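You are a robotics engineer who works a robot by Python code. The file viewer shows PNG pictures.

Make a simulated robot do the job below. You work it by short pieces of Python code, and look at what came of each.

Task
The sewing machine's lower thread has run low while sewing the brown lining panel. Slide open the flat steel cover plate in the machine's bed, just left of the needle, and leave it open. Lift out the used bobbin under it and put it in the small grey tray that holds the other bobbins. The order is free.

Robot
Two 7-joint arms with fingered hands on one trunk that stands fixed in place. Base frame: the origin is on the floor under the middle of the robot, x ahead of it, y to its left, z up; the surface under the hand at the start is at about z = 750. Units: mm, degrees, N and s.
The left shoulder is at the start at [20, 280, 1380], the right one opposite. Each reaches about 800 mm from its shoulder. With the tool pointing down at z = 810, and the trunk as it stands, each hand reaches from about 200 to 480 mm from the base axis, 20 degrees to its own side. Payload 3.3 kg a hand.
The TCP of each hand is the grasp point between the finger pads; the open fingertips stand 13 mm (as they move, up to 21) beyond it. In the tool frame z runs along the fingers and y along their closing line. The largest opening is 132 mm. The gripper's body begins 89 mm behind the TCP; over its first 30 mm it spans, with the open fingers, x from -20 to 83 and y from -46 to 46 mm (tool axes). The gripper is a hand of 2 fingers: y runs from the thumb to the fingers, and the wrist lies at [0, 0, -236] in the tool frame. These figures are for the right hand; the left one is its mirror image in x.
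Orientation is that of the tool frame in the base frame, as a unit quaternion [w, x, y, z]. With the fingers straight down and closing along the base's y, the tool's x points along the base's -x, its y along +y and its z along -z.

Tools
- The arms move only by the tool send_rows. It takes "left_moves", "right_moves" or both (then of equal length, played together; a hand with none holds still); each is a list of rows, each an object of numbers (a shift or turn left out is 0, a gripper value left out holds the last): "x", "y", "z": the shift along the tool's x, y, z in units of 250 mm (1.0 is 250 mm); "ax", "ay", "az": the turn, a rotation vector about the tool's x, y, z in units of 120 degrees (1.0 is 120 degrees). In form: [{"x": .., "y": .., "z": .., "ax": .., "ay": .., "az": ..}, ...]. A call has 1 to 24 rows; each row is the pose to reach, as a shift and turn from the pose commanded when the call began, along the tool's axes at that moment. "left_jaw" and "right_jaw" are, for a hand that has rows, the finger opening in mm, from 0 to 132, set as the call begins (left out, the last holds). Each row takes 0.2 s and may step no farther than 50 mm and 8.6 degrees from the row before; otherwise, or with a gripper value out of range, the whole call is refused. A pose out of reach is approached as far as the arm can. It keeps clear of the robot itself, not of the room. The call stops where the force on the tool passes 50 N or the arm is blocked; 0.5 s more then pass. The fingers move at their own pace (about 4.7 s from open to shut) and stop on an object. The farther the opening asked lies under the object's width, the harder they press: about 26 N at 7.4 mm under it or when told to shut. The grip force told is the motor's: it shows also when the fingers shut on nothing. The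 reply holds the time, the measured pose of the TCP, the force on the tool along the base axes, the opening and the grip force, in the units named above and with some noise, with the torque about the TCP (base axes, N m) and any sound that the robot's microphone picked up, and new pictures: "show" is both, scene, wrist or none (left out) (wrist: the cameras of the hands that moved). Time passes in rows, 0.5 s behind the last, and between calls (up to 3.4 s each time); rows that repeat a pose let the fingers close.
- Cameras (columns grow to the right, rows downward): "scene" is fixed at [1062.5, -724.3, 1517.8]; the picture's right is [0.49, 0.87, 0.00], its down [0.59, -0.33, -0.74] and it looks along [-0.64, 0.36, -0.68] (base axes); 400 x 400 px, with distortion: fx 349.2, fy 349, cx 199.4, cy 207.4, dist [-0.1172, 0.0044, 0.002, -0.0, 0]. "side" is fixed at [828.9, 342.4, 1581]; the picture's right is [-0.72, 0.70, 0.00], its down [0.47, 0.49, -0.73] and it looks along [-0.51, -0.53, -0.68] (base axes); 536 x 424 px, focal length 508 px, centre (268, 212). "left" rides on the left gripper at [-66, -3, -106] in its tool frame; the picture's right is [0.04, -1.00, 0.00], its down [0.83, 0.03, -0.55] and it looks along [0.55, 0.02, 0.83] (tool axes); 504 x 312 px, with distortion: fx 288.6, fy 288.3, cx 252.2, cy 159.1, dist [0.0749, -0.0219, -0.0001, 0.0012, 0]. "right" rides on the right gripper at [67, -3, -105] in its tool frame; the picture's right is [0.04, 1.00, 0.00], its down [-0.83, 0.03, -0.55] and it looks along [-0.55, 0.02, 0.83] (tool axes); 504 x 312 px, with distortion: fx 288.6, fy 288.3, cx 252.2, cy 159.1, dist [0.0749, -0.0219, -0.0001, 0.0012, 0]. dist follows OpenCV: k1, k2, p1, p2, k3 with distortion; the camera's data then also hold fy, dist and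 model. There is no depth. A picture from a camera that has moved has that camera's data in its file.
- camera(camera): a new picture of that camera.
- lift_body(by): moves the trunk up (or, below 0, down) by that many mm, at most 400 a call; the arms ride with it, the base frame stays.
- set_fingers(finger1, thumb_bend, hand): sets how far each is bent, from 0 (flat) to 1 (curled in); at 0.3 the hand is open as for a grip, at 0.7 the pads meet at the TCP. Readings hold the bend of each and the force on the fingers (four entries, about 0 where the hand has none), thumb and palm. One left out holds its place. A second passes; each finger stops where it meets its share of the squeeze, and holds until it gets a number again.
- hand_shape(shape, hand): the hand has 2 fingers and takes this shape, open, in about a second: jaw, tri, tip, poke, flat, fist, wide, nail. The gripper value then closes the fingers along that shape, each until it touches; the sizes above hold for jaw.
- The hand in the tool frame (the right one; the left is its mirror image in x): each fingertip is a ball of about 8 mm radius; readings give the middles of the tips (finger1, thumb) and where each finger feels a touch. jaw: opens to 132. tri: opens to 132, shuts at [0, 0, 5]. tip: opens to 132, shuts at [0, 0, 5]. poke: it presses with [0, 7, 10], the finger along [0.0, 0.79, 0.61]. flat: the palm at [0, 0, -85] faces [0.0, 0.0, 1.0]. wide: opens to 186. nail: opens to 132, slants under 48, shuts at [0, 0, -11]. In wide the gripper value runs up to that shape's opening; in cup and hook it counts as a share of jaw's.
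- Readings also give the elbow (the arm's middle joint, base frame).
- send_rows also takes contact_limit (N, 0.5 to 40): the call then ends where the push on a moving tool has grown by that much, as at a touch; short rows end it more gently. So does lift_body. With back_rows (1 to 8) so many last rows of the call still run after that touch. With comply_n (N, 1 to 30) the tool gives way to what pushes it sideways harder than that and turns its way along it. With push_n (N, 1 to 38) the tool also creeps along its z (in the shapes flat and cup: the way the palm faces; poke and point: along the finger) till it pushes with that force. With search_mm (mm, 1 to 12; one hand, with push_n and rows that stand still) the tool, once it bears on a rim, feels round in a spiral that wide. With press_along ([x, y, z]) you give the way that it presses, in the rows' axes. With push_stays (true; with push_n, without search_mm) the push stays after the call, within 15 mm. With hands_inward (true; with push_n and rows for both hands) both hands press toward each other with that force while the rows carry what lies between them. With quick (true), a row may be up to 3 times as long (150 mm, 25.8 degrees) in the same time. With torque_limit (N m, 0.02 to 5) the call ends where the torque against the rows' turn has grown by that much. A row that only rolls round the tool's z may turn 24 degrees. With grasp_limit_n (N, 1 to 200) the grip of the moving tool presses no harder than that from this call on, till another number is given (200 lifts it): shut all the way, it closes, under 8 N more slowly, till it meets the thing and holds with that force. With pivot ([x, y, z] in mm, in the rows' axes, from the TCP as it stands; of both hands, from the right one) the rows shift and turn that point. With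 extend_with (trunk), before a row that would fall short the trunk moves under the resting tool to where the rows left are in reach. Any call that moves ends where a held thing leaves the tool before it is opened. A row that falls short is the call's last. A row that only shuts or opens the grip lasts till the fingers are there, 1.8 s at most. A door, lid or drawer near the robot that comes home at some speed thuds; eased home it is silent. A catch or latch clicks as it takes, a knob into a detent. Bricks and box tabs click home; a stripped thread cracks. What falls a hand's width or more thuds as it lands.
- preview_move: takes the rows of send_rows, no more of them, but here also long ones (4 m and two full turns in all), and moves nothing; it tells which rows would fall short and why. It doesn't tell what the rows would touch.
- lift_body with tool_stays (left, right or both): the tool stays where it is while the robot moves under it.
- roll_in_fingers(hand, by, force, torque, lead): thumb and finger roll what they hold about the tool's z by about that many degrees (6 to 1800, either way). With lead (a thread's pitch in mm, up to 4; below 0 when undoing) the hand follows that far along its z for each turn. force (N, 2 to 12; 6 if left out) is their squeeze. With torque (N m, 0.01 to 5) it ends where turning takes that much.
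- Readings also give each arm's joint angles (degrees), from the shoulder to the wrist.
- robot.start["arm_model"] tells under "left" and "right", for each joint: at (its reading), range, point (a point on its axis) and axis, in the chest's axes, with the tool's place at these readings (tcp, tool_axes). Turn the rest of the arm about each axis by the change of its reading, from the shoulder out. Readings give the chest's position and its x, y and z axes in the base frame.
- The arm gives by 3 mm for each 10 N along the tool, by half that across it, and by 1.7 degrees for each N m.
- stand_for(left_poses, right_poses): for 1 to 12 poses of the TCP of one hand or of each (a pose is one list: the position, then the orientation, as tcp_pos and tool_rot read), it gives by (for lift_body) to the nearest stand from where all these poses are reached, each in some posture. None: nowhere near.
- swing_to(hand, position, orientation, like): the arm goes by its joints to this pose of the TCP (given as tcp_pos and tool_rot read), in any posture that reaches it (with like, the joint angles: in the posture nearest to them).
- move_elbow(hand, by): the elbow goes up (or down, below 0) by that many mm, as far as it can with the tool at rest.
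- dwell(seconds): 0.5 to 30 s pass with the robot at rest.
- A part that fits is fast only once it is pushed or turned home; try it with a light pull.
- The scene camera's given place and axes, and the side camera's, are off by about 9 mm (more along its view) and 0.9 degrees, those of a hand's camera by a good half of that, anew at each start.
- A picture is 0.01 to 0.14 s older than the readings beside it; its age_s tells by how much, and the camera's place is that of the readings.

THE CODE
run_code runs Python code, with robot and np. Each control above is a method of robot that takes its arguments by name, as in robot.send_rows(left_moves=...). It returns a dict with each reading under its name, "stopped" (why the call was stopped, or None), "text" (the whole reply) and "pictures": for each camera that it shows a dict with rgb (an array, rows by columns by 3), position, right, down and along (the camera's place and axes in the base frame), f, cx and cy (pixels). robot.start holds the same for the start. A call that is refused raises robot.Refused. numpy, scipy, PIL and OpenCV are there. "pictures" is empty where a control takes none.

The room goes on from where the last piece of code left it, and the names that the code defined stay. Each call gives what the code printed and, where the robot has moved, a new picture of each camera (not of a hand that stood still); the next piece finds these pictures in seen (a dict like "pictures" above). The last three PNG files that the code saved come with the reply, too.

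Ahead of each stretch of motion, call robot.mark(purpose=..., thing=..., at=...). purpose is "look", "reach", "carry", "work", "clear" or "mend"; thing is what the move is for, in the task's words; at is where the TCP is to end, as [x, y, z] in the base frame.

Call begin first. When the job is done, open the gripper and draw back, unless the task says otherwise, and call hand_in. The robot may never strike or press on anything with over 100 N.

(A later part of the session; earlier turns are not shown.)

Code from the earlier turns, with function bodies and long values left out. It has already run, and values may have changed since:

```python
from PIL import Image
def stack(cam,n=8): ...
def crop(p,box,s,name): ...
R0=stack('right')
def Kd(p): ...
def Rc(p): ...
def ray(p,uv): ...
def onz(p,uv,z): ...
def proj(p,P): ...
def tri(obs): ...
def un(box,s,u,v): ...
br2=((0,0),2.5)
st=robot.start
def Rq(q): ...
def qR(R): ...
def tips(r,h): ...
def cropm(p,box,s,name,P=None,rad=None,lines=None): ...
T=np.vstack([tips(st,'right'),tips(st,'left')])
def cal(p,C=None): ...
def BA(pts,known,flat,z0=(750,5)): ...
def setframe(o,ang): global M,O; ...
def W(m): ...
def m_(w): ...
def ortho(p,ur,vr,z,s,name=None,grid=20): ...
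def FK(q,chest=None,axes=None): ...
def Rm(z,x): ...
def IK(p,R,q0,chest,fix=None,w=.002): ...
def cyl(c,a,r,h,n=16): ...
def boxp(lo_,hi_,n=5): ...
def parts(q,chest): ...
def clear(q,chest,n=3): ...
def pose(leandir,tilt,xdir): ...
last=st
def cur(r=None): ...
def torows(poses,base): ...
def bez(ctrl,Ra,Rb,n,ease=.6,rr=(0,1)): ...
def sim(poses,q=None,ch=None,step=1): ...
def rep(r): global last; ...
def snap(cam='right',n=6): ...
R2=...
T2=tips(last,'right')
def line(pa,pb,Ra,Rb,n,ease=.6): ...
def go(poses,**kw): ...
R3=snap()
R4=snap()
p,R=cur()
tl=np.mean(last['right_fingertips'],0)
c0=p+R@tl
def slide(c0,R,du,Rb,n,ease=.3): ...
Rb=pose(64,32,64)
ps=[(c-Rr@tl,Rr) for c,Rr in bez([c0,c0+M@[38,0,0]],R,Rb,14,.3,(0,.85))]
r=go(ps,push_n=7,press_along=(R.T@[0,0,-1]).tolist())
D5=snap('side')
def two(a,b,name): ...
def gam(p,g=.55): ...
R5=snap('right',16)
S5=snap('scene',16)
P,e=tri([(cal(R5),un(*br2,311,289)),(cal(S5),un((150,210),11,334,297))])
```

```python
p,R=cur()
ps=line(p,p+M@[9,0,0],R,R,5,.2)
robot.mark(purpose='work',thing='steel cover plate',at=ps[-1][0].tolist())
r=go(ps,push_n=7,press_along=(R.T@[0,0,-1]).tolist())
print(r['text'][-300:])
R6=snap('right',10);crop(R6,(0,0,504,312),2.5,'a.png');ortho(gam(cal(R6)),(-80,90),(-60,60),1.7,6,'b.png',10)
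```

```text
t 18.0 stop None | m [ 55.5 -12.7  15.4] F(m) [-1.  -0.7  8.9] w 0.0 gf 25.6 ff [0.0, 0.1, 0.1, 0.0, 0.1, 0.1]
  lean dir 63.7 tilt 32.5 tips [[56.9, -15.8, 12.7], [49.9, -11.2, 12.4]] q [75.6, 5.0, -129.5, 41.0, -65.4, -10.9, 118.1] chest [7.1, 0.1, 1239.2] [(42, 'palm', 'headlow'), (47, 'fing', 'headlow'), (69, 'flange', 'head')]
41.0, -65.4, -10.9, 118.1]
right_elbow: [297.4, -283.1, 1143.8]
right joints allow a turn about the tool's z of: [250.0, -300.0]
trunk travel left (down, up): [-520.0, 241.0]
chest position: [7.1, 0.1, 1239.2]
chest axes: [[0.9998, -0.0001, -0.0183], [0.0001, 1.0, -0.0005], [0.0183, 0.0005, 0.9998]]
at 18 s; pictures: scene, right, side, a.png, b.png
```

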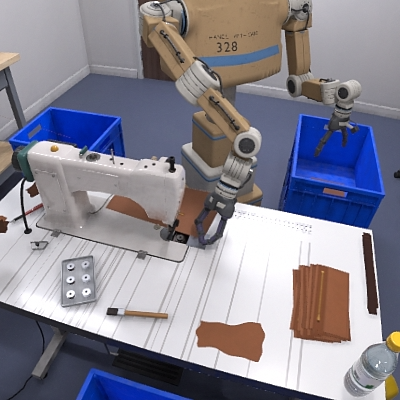

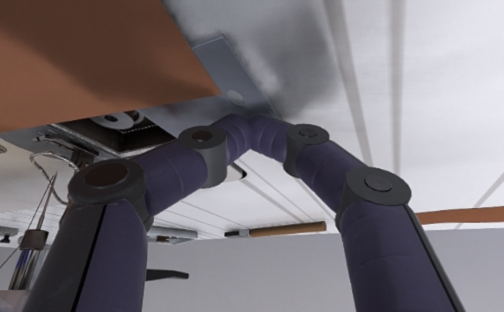

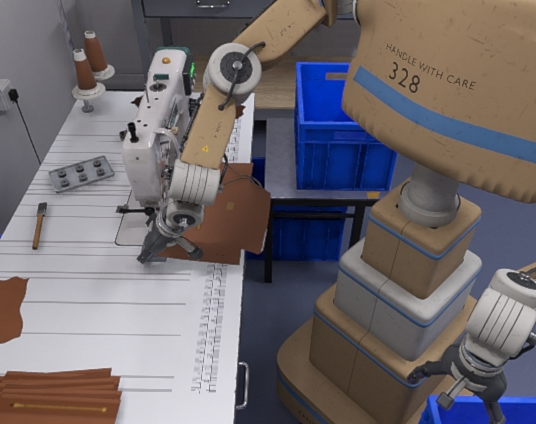

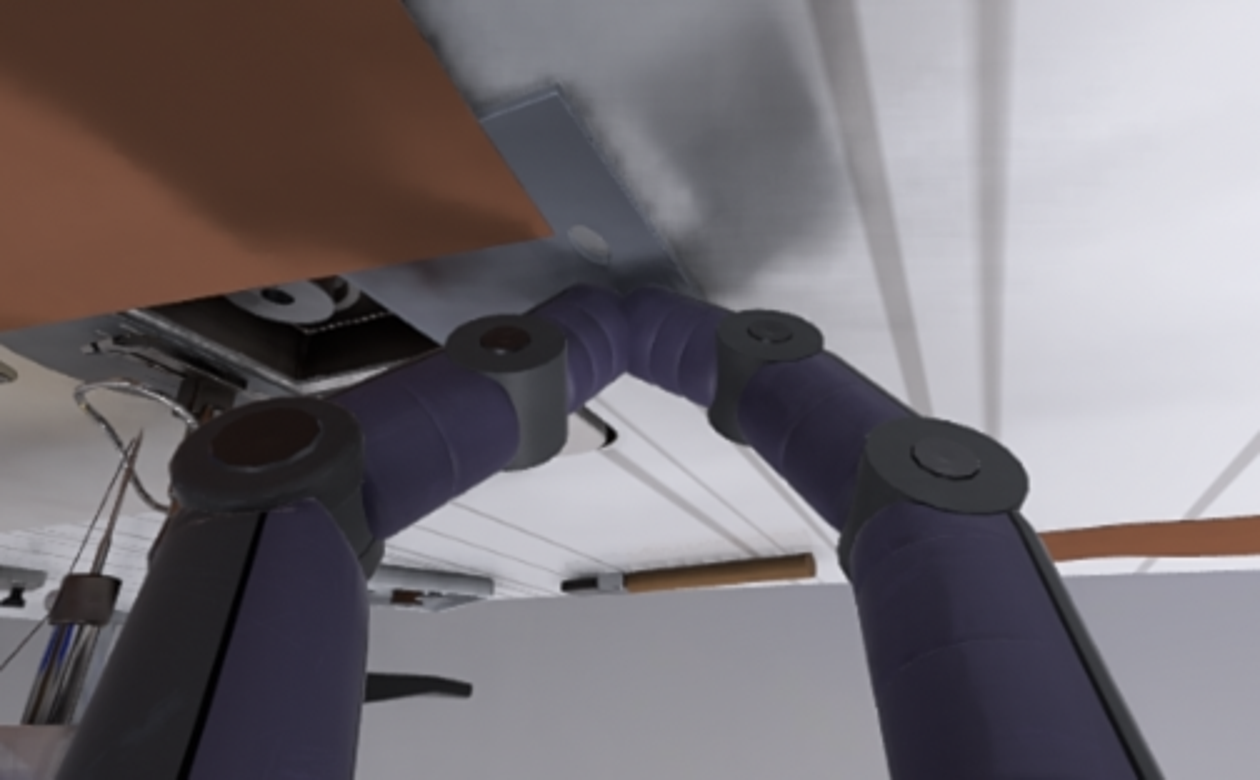

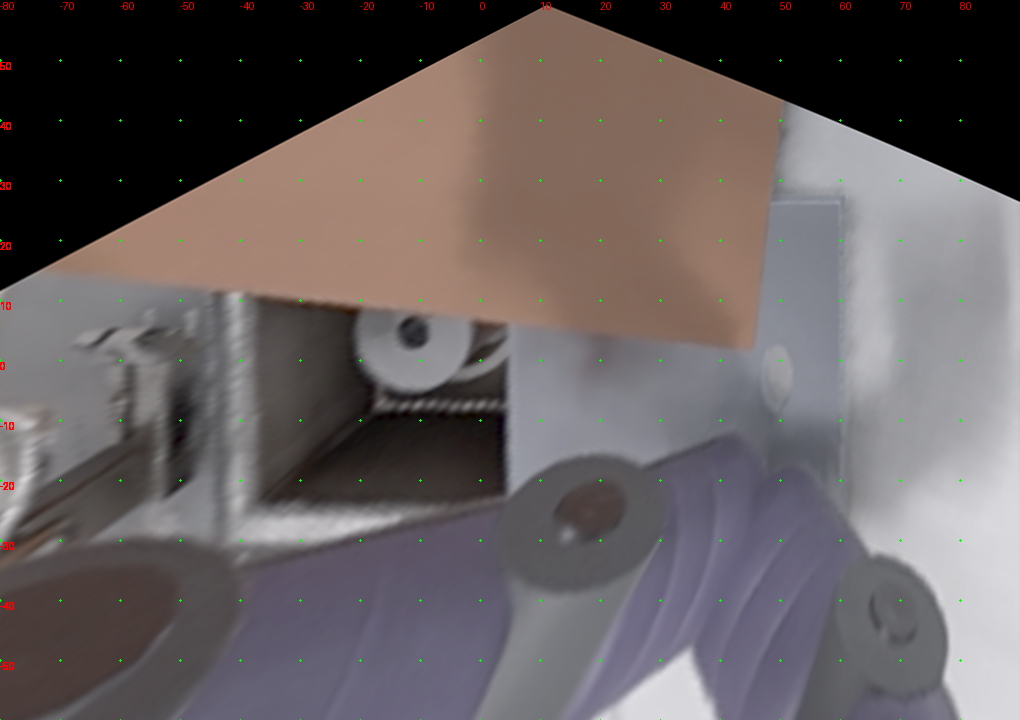

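```python
RG=pose(38,27,38)
p,R=cur()
ps=bez([p,p+[0,0,30],W([15,48,45]),W([12,48,25])],R,RG,10,.6,(0.1,1))
sim(ps,step=3)
pv=robot.preview_move(right_moves=torows(ps,cur()))['text'];print(pv)
if pv.startswith('every'):
    robot.mark(purpose='reach',thing='brown lining panel',at=W([12,48,15]).tolist())
    r=go(ps,right_jaw=26)
    R7=snap('right',10);D7=snap('side',12);S7=snap('scene',12)
    crop(gam(R7,.7),(0,0,504,312),2.5,'a.png');ortho(gam(cal(R7)),(-80,90),(-60,60),1.7,6,'b.png',10)
    two(cropm(gam(S7,.7),(150,200,220,270),9,None),cropm(gam(D7,.7),(120,200,190,270),9,None),'c.png')
```

```text
0 [ 55.2 -12.1  20.2] [  75.    4. -130.   40.  -65.  -10.  117.] 0.0 [(40, 'palm', 'headlow'), (45, 'fing', 'lever')]
3 [42.8  6.2 36.8] [  78.    7. -125.   46.  -72.  -11.  126.] 0.0 [(35, 'fing', 'headlow'), (44, 'palm', 'headlow')]
6 [20.  38.5 36.1] [  78.   11. -120.   54.  -78.  -11.  139.] 0.0 [(45, 'fing', 'headlow'), (55, 'palm', 'guard')]
9 [12. 48. 25.] [  76.   10. -119.   50.  -78.   -9.  143.] 0.0 [(50, 'fing', 'headlow'), (55, 'palm', 'headlow')]
every row is in reach
right fingertips at the last pose, as now bent (base frame): [[426.0, -351.0, 769.0], [417.0, -350.0, 769.0]]
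t 20.7 stop None | m [11.3 48.7 21.8] F(m) [ 0.1 -0.4 -0.9] w 27.1 gf 0.0 ff [0.1, 0.1, 0.0, 0.1, 0.0, 0.0]
  lean dir 37.4 tilt 26.6 tips [[21.8, 30.8, 16.9], [-3.0, 64.1, 18.1]] q [76.2, 11.7, -116.3, 51.8, -79.1, -10.6, 142.9] chest [7.5, -0.3, 1238.9] [(48, 'fing', 'headlow'), (55, 'palm', 'headlow'), (60, 'flange', 'head')]
at 21 s; pictures: scene, right, side, a.png, b.png, c.png
```

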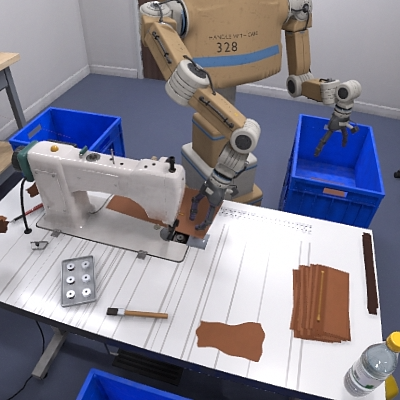

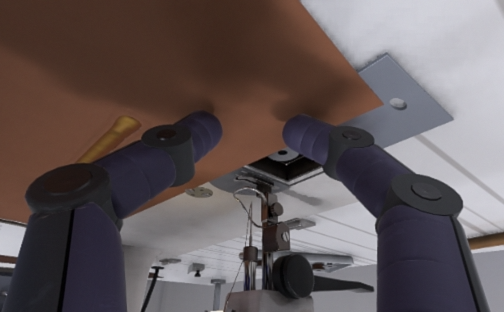

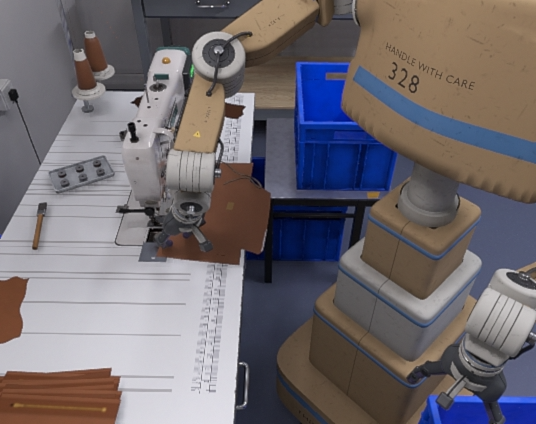

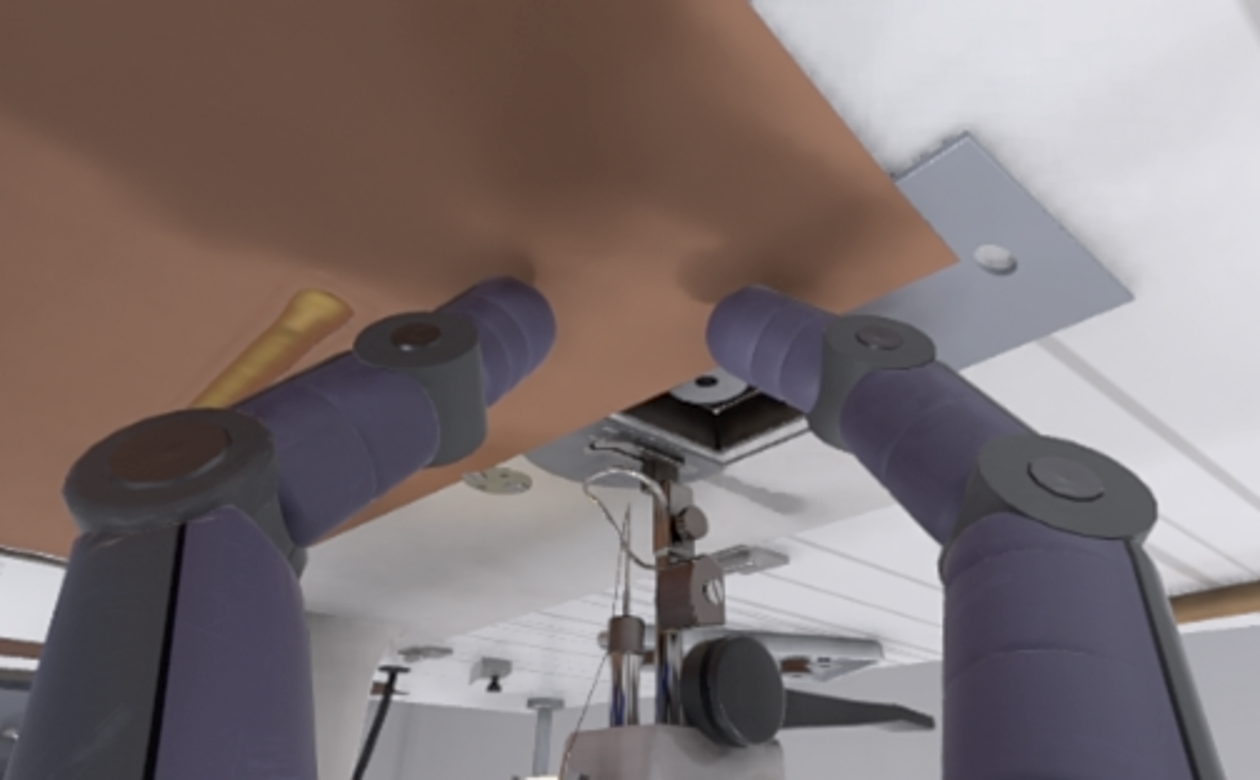

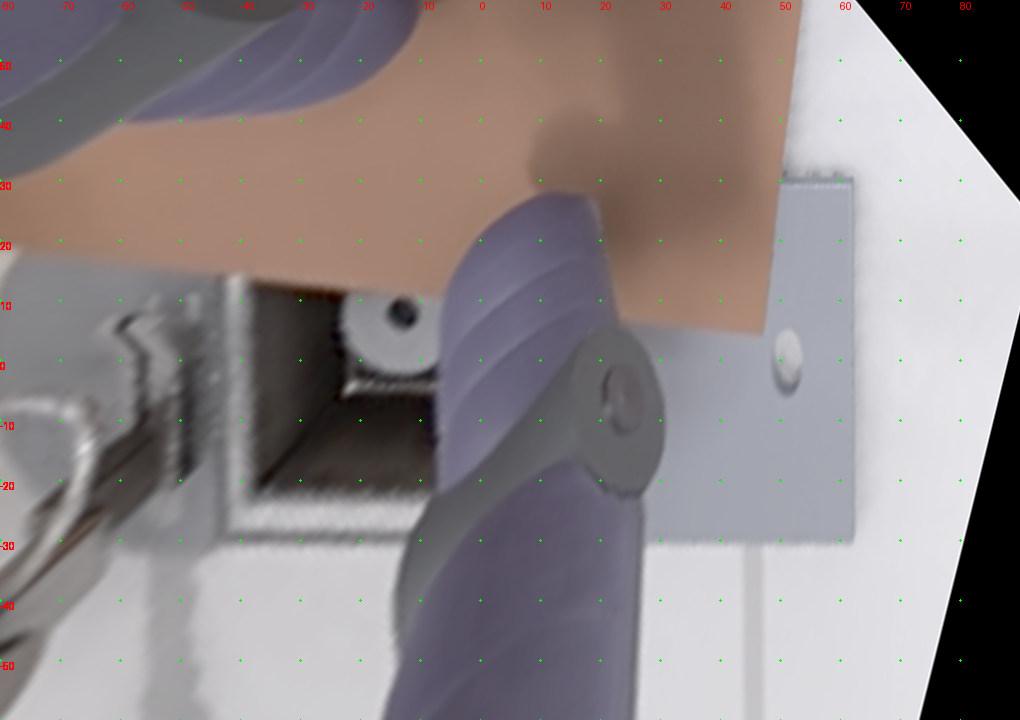

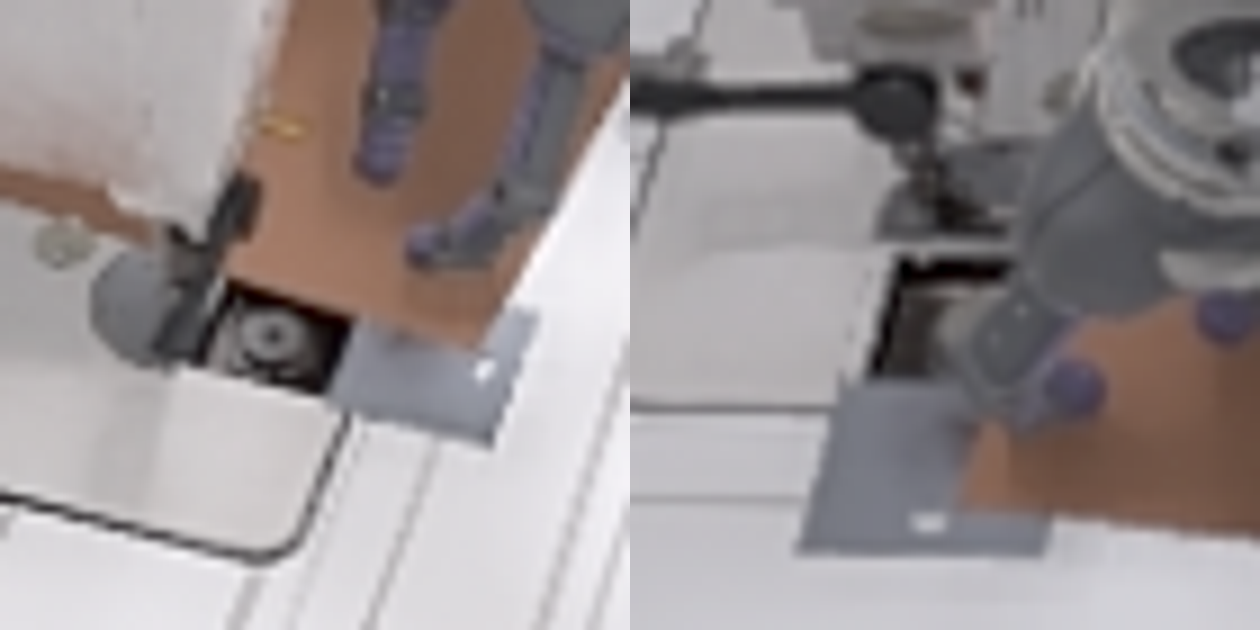

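```python
p,R=cur()
ps=line(p,p+[0,0,-3],R,R,2,0)+[(p+[0,0,-3],R)]*2+line(p+[0,0,-3],p+M@[0,23,-3],R,R,8,.4)
robot.mark(purpose='work',thing='brown lining panel',at=ps[-1][0].tolist())
r=go(ps,push_n=3.5,press_along=(R.T@[0,0,-1]).tolist())
print(r['text'][-420:])
R8=snap('right',10);D8=snap('side',12);S8=snap('scene',12)
crop(gam(R8,.7),(0,0,504,312),2.5,'a.png');ortho(gam(cal(R8)),(-80,90),(-60,60),1.7,6,'b.png',10)
two(cropm(gam(S8,.7),(150,200,220,270),9,None),cropm(gam(D8,.7),(120,200,190,270),9,None),'c.png')
```

```text
t 23.6 stop None | m [10.6 71.5 16.7] F(m) [ 0.8 -0.1  1.1] w 28.1 gf 5.7 ff [0.0, 0.1, 0.0, 0.1, 0.0, 0.0]
  lean dir 37.4 tilt 26.6 tips [[21.1, 53.6, 11.8], [-4.9, 87.3, 13.2]] q [75.0, 11.6, -114.7, 56.4, -80.6, -13.1, 147.8] chest [7.5, -0.2, 1238.9] [(64, 'fing', 'headlow'), (70, 'palm', 'headlow'), (76, 'flange', 'head')]
es: [0.0, 0.1, 0.0, 0.1, 0.0, 0.0]
right_fingertips: [[-0.4, 20.6, 5.5], [-0.5, -21.9, 4.3]]
right_joint angles: [75.0, 11.6, -114.7, 56.4, -80.6, -13.1, 147.8]
right_elbow: [298.1, -312.6, 1146.4]
right joints allow a turn about the tool's z of: [20.0, -330.0]
trunk travel left (down, up): [-520.0, 241.0]
chest position: [7.5, -0.2, 1238.9]
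chest axes: [[0.9998, 0.0, -0.0191], [0.0, 1.0, 0.0], [0.0191, 0.0, 0.9998]]
at 24 s; pictures: scene, right, side, a.png, b.png, c.png
```

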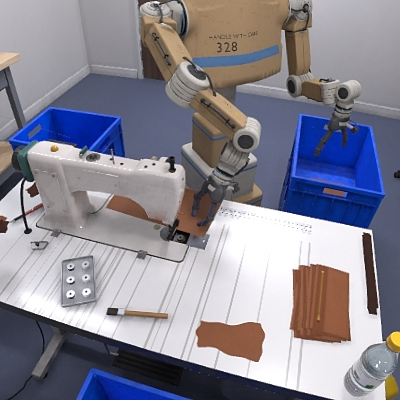

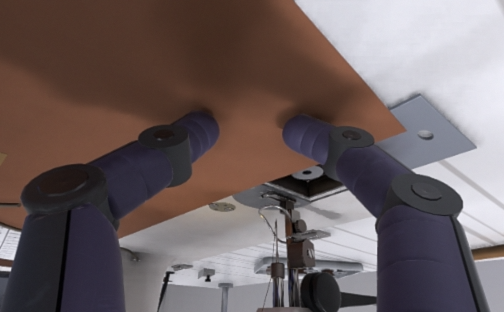

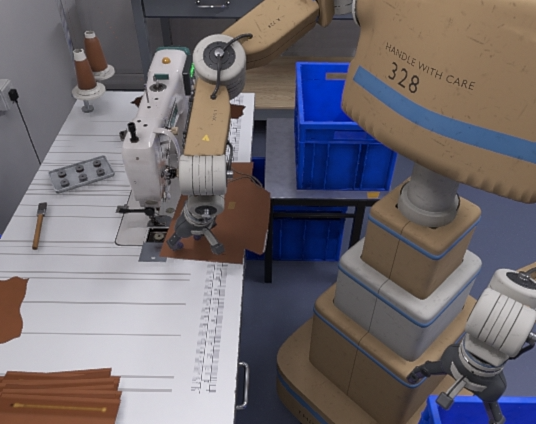

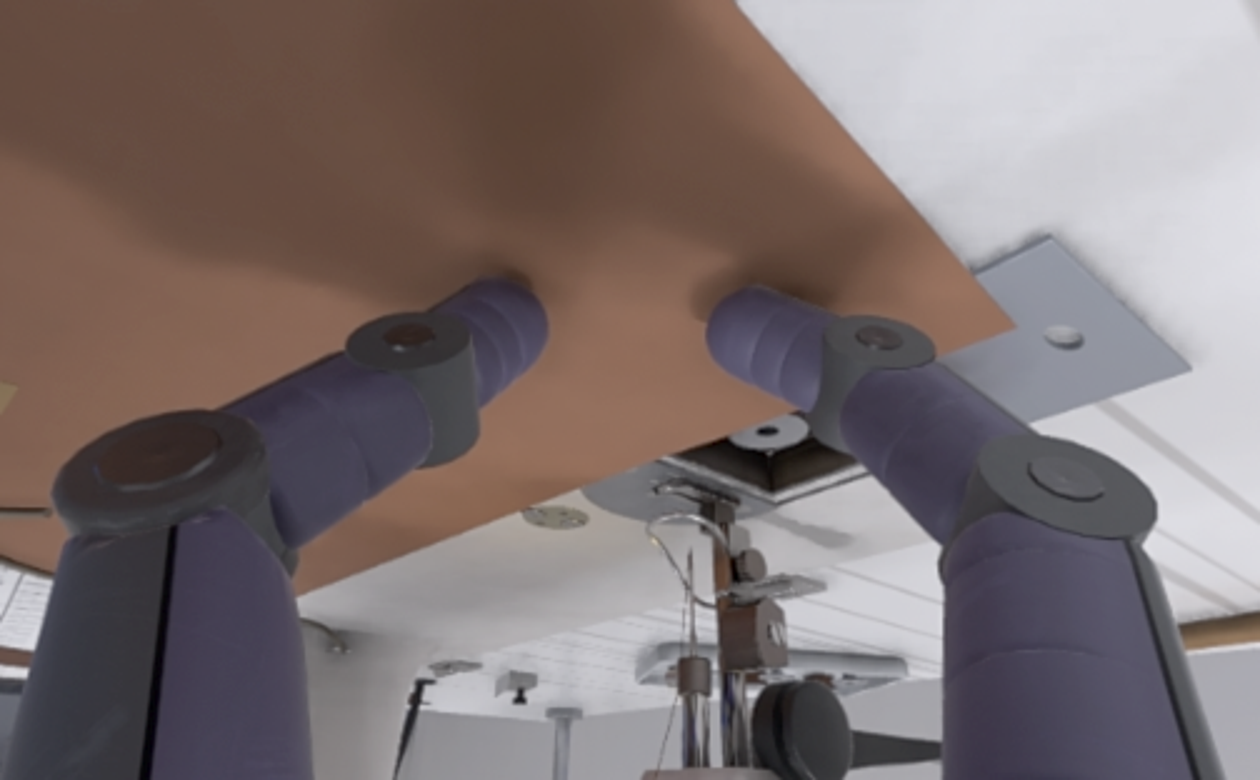

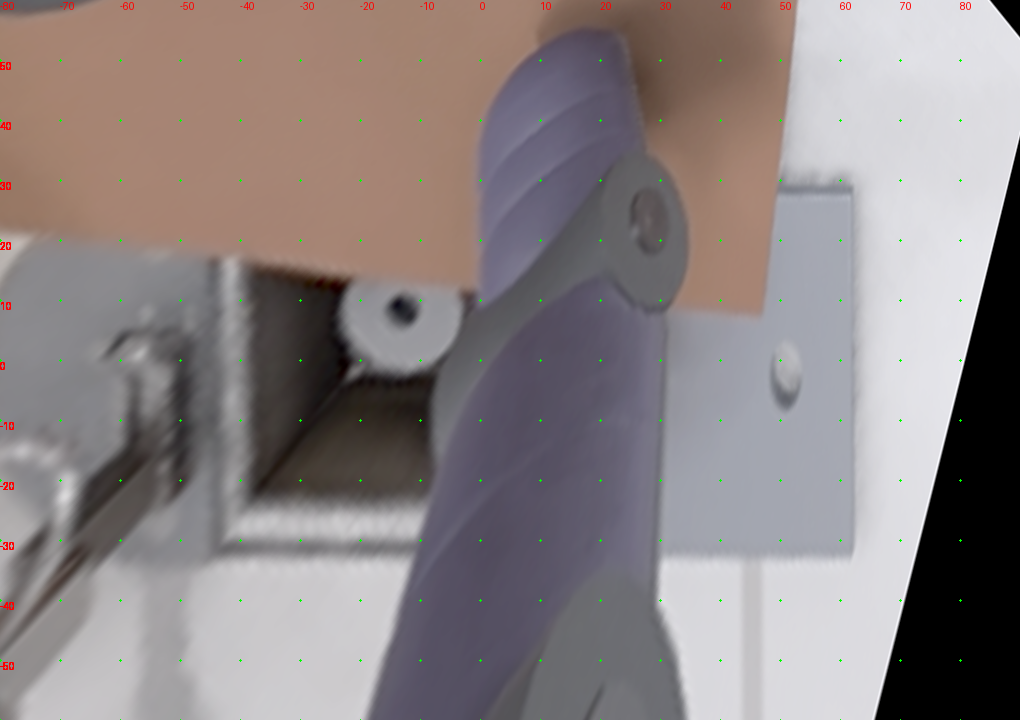

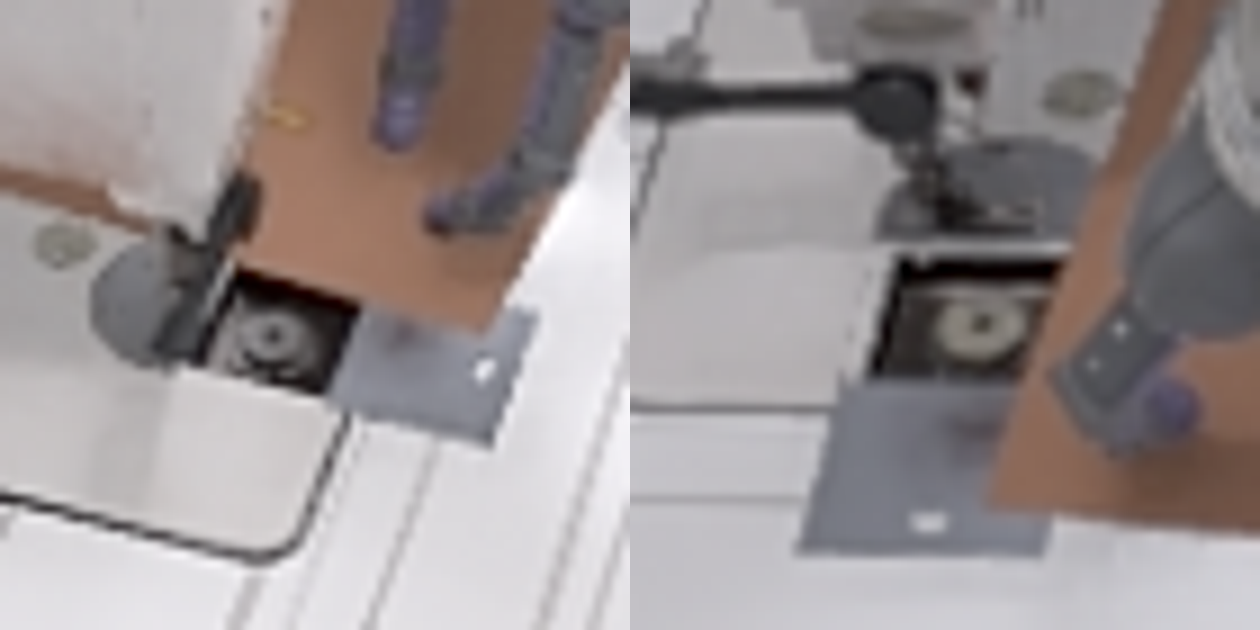

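```python
p,R=cur()
ps=[(p,R)]*2+line(p,p+M@[0,15,0],R,R,7,.3)
robot.mark(purpose='work',thing='brown lining panel',at=ps[-1][0].tolist())
r=go(ps,push_n=7,press_along=(R.T@[0,0,-1]).tolist())
print(r['text'][-420:])
R9=snap('right',10);D9=snap('side',12);S9=snap('scene',12)
crop(gam(R9,.7),(0,0,504,312),2.5,'a.png');ortho(gam(cal(R9)),(-80,90),(-60,60),1.7,6,'b.png',10)
two(cropm(gam(S9,.7),(150,200,220,270),9,None),cropm(gam(D9,.7),(120,200,190,270),9,None),'c.png')
```

```text
t 24.6 stop stopped in row 3 (right hand): the held thing left the tool; the commanded pose is now the measured one | m [10.9 71.4 16.4] F(m) [ 0.1 -0.1  2.7] w 26.2 gf 0.0 ff [0.6, 0.1, 0.0, 0.1, 1.5, 0.1]
  lean dir 37.4 tilt 26.6 tips [[21.4, 53.5, 11.5], [-4.7, 87.7, 12.2]] q [74.9, 11.5, -114.7, 56.0, -80.5, -13.0, 147.6] chest [7.4, -0.1, 1239.0] [(64, 'fing', 'headlow'), (70, 'palm', 'headlow'), (76, 'flange', 'head')]
es: [74.9, 11.5, -114.7, 56.0, -80.5, -13.0, 147.6]
right_elbow: [296.8, -310.4, 1147.6]
right joints allow a turn about the tool's z of: [30.0, -330.0]
trunk travel left (down, up): [-520.0, 241.0]
chest position: [7.4, -0.1, 1239.0]
chest axes: [[0.9998, 0.0, -0.019], [0.0, 1.0, -0.0002], [0.019, 0.0002, 0.9998]]
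stopped in row 3 (right hand): the held thing left the tool; the commanded pose is now the measured one
at 25 s; pictures: scene, side, a.png, b.png, c.png
```

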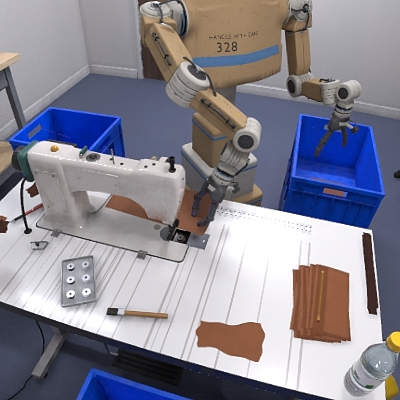

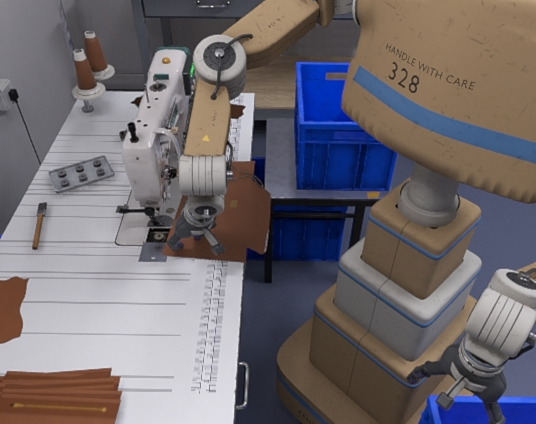

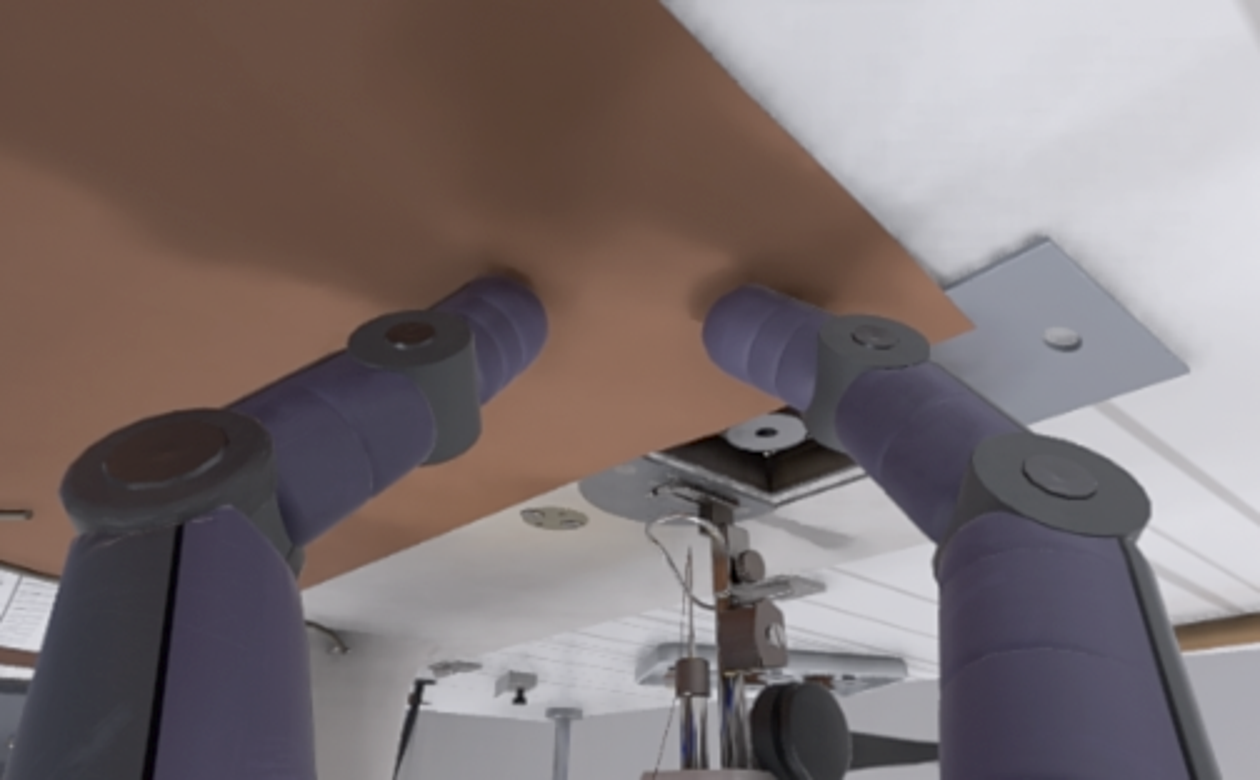

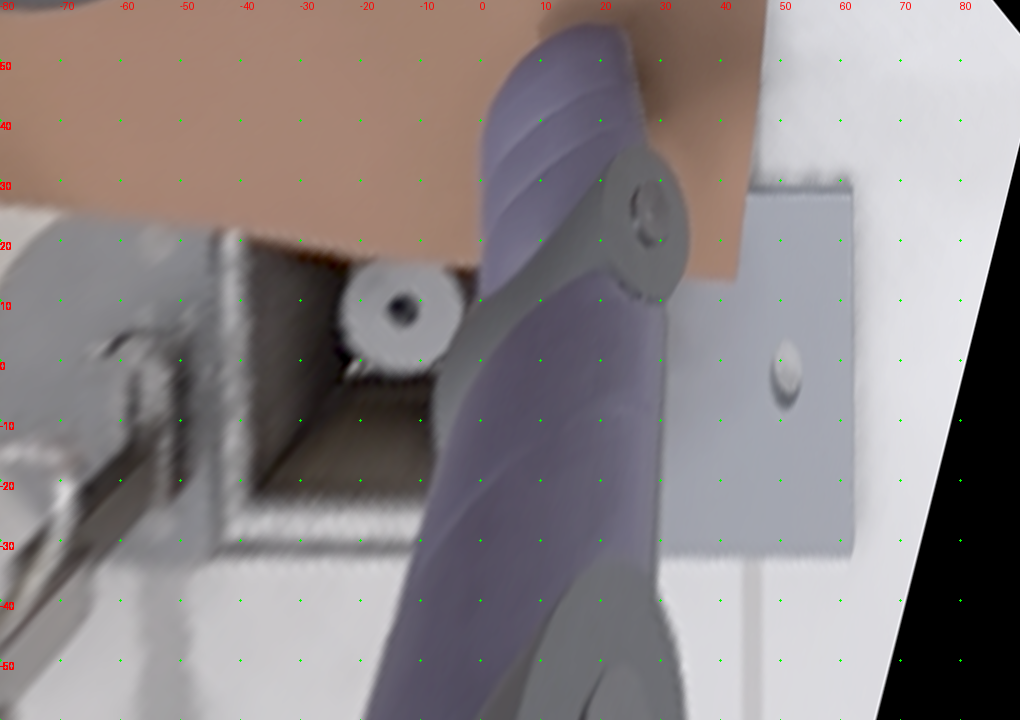

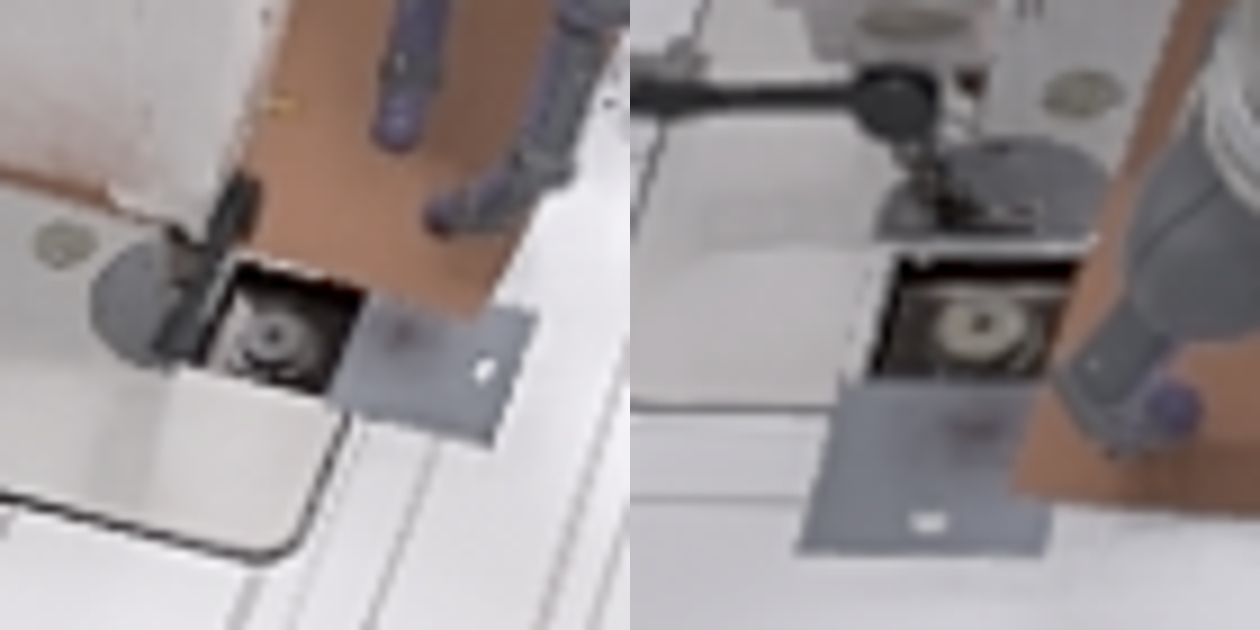

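```python
R10=snap('right',4);D10=snap('side',16);S10=snap('scene',16)
ortho(gam(cal(R10)),(-80,90),(-60,60),1.7,6,'b.png',10)
two(ortho(gam(cal(S10),.6),(-60,20),(-45,40),-4.2,8,None,10),ortho(gam(cal(D10),.6),(-60,20),(-45,40),-4.2,8,None,10),'c.png')
two(ortho(gam(cal(S10),.6),(-60,20),(-45,40),1,8,None,10),ortho(gam(cal(D10),.6),(-60,20),(-45,40),1,8,None,10),'a.png')
print(m_(cal(S10)['position']),m_(cal(D10)['position']))
```

```text
[ 209.1 -663.1  767.6] [782.  257.3 826.4]
at 25 s; pictures: b.png, c.png, a.png
```

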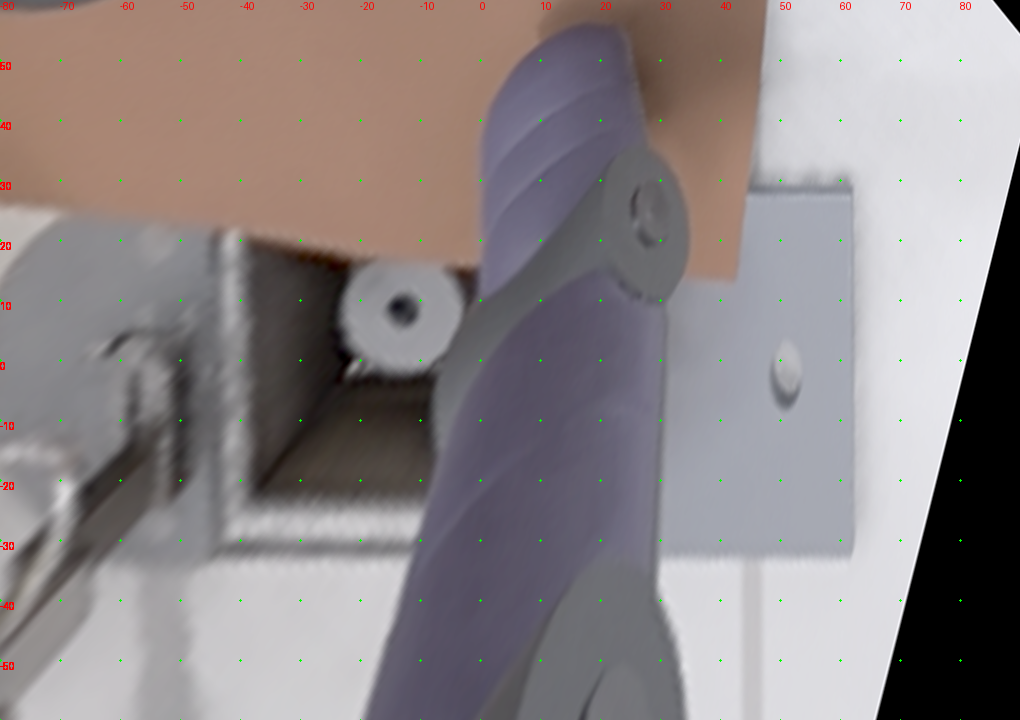

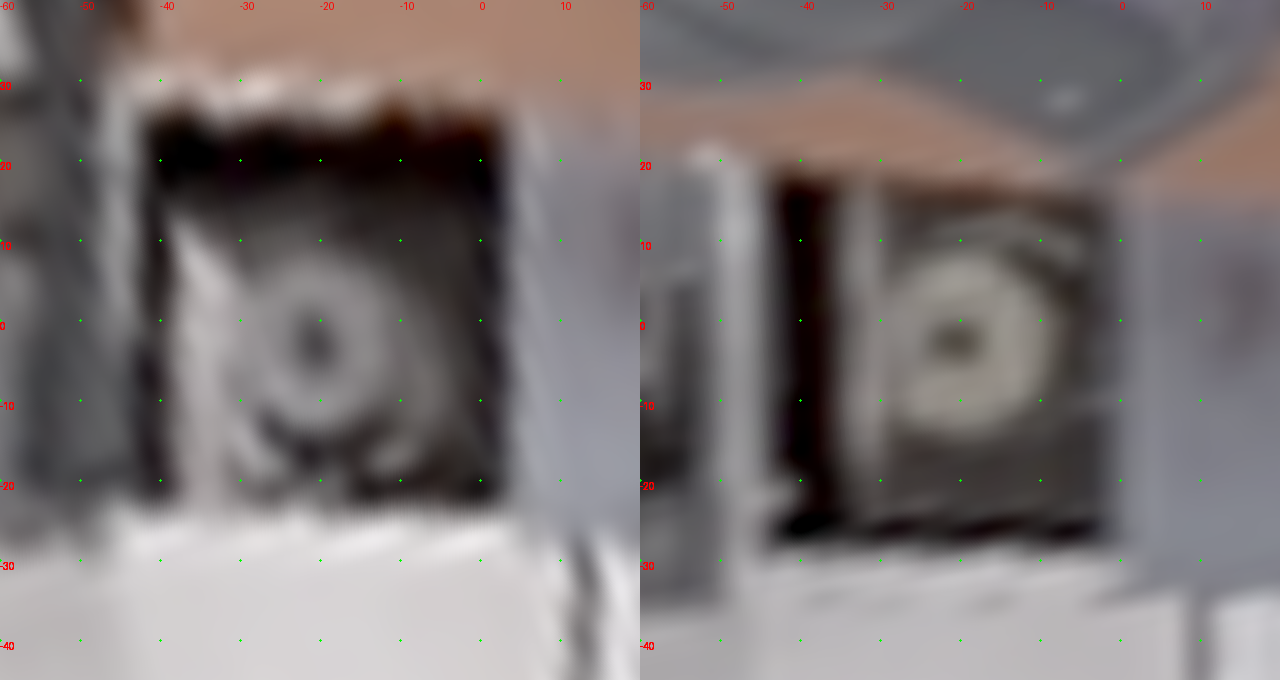

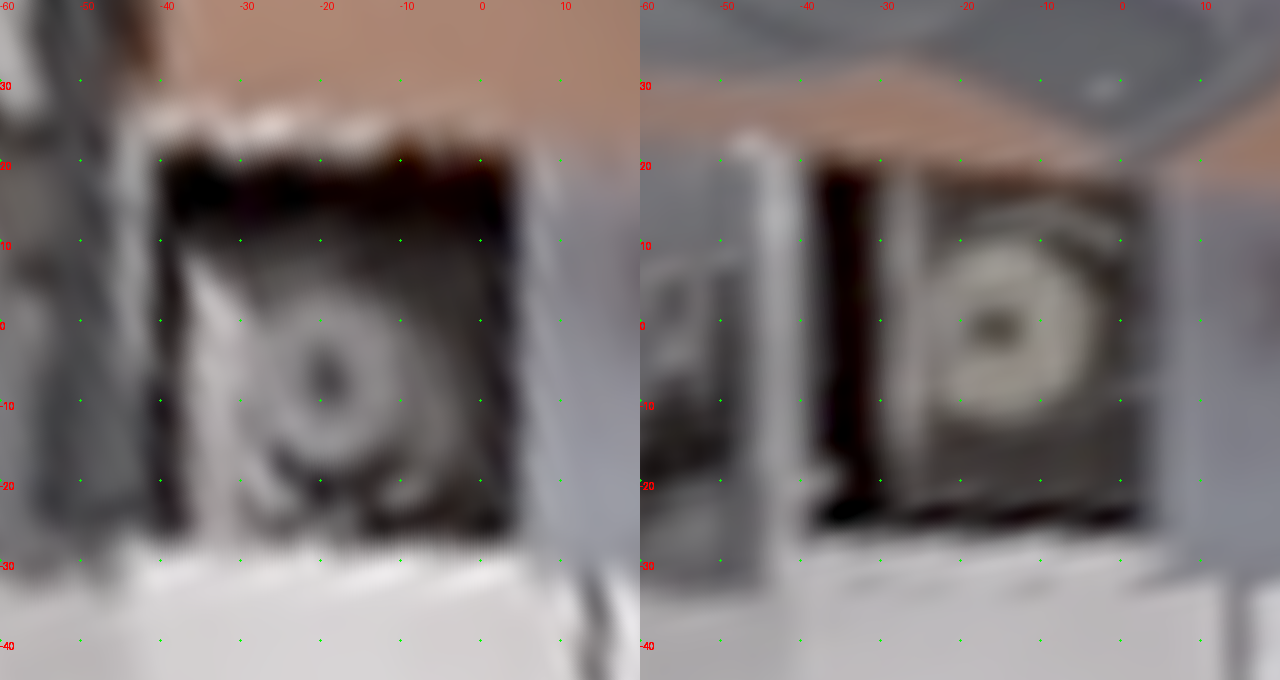

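```python
def toolpose(p):
    # tool pose from the nominal camera pose in a picture
    Rn=Rq(st['right_tool_rot']).T@Rc(st['pictures']['right'])
    R=Rc(p)@Rn.T;return np.array(p['position'])-R@np.array([67,-3,-105]),R
print('start',np.array(st['right_tcp_pos']),toolpose(R0)[0])
for Rk,m in [(R2,[32.5,27.8,64.5]),(R3,[-3.7,-14.6,15.7]),(R4,[8.9,-13.7,14.3]),(R5,[46,-12.6,15.1]),(R6,[55.5,-12.7,15.4]),(R7,[11.3,48.7,21.8]),(R8,[10.6,71.5,16.7]),(R9,[10.9,71.4,16.4]),(R10,[10.9,71.4,16.4])]:
    print(m_(toolpose(Rk)[0])-m)
print([robot.camera(camera='right')['pictures']['right']['position'] for i in range(3)])
T7=W([[21.8,30.8,16.9],[-3.0,64.1,18.1]])
cropm(gam(cal(R7),.7),(130,90,390,200),5,'a.png',T7,8)
cropm(gam(cal(R0),.7),(0,80,504,200),2.6,'b.png',T[:2],8)
cropm(gam(cal(R2),.7),(130,90,390,200),5,'c.png',T2,8)
```

```text
start [ 299.4 -364.2  943.8] [ 300.  -364.9  947.2]
[ 0.2 -1.9  1.5]
[2.  0.7 2. ]
[ 1.6 -0.5  2.8]
[1.1 0.1 2.3]
[-1.8 -1.1  1.1]
[1.3 1.  1.9]
[ 2.  -0.3  1. ]
[ 2.1 -0.3  1. ]
[ 2.1 -0.3  1. ]
[array([ 418.6, -226.2,  831.7]), array([ 418.6, -226.2,  831.7]), array([ 418.6, -226.2,  831.7])]
at 25 s; pictures: a.png, b.png, c.png
```

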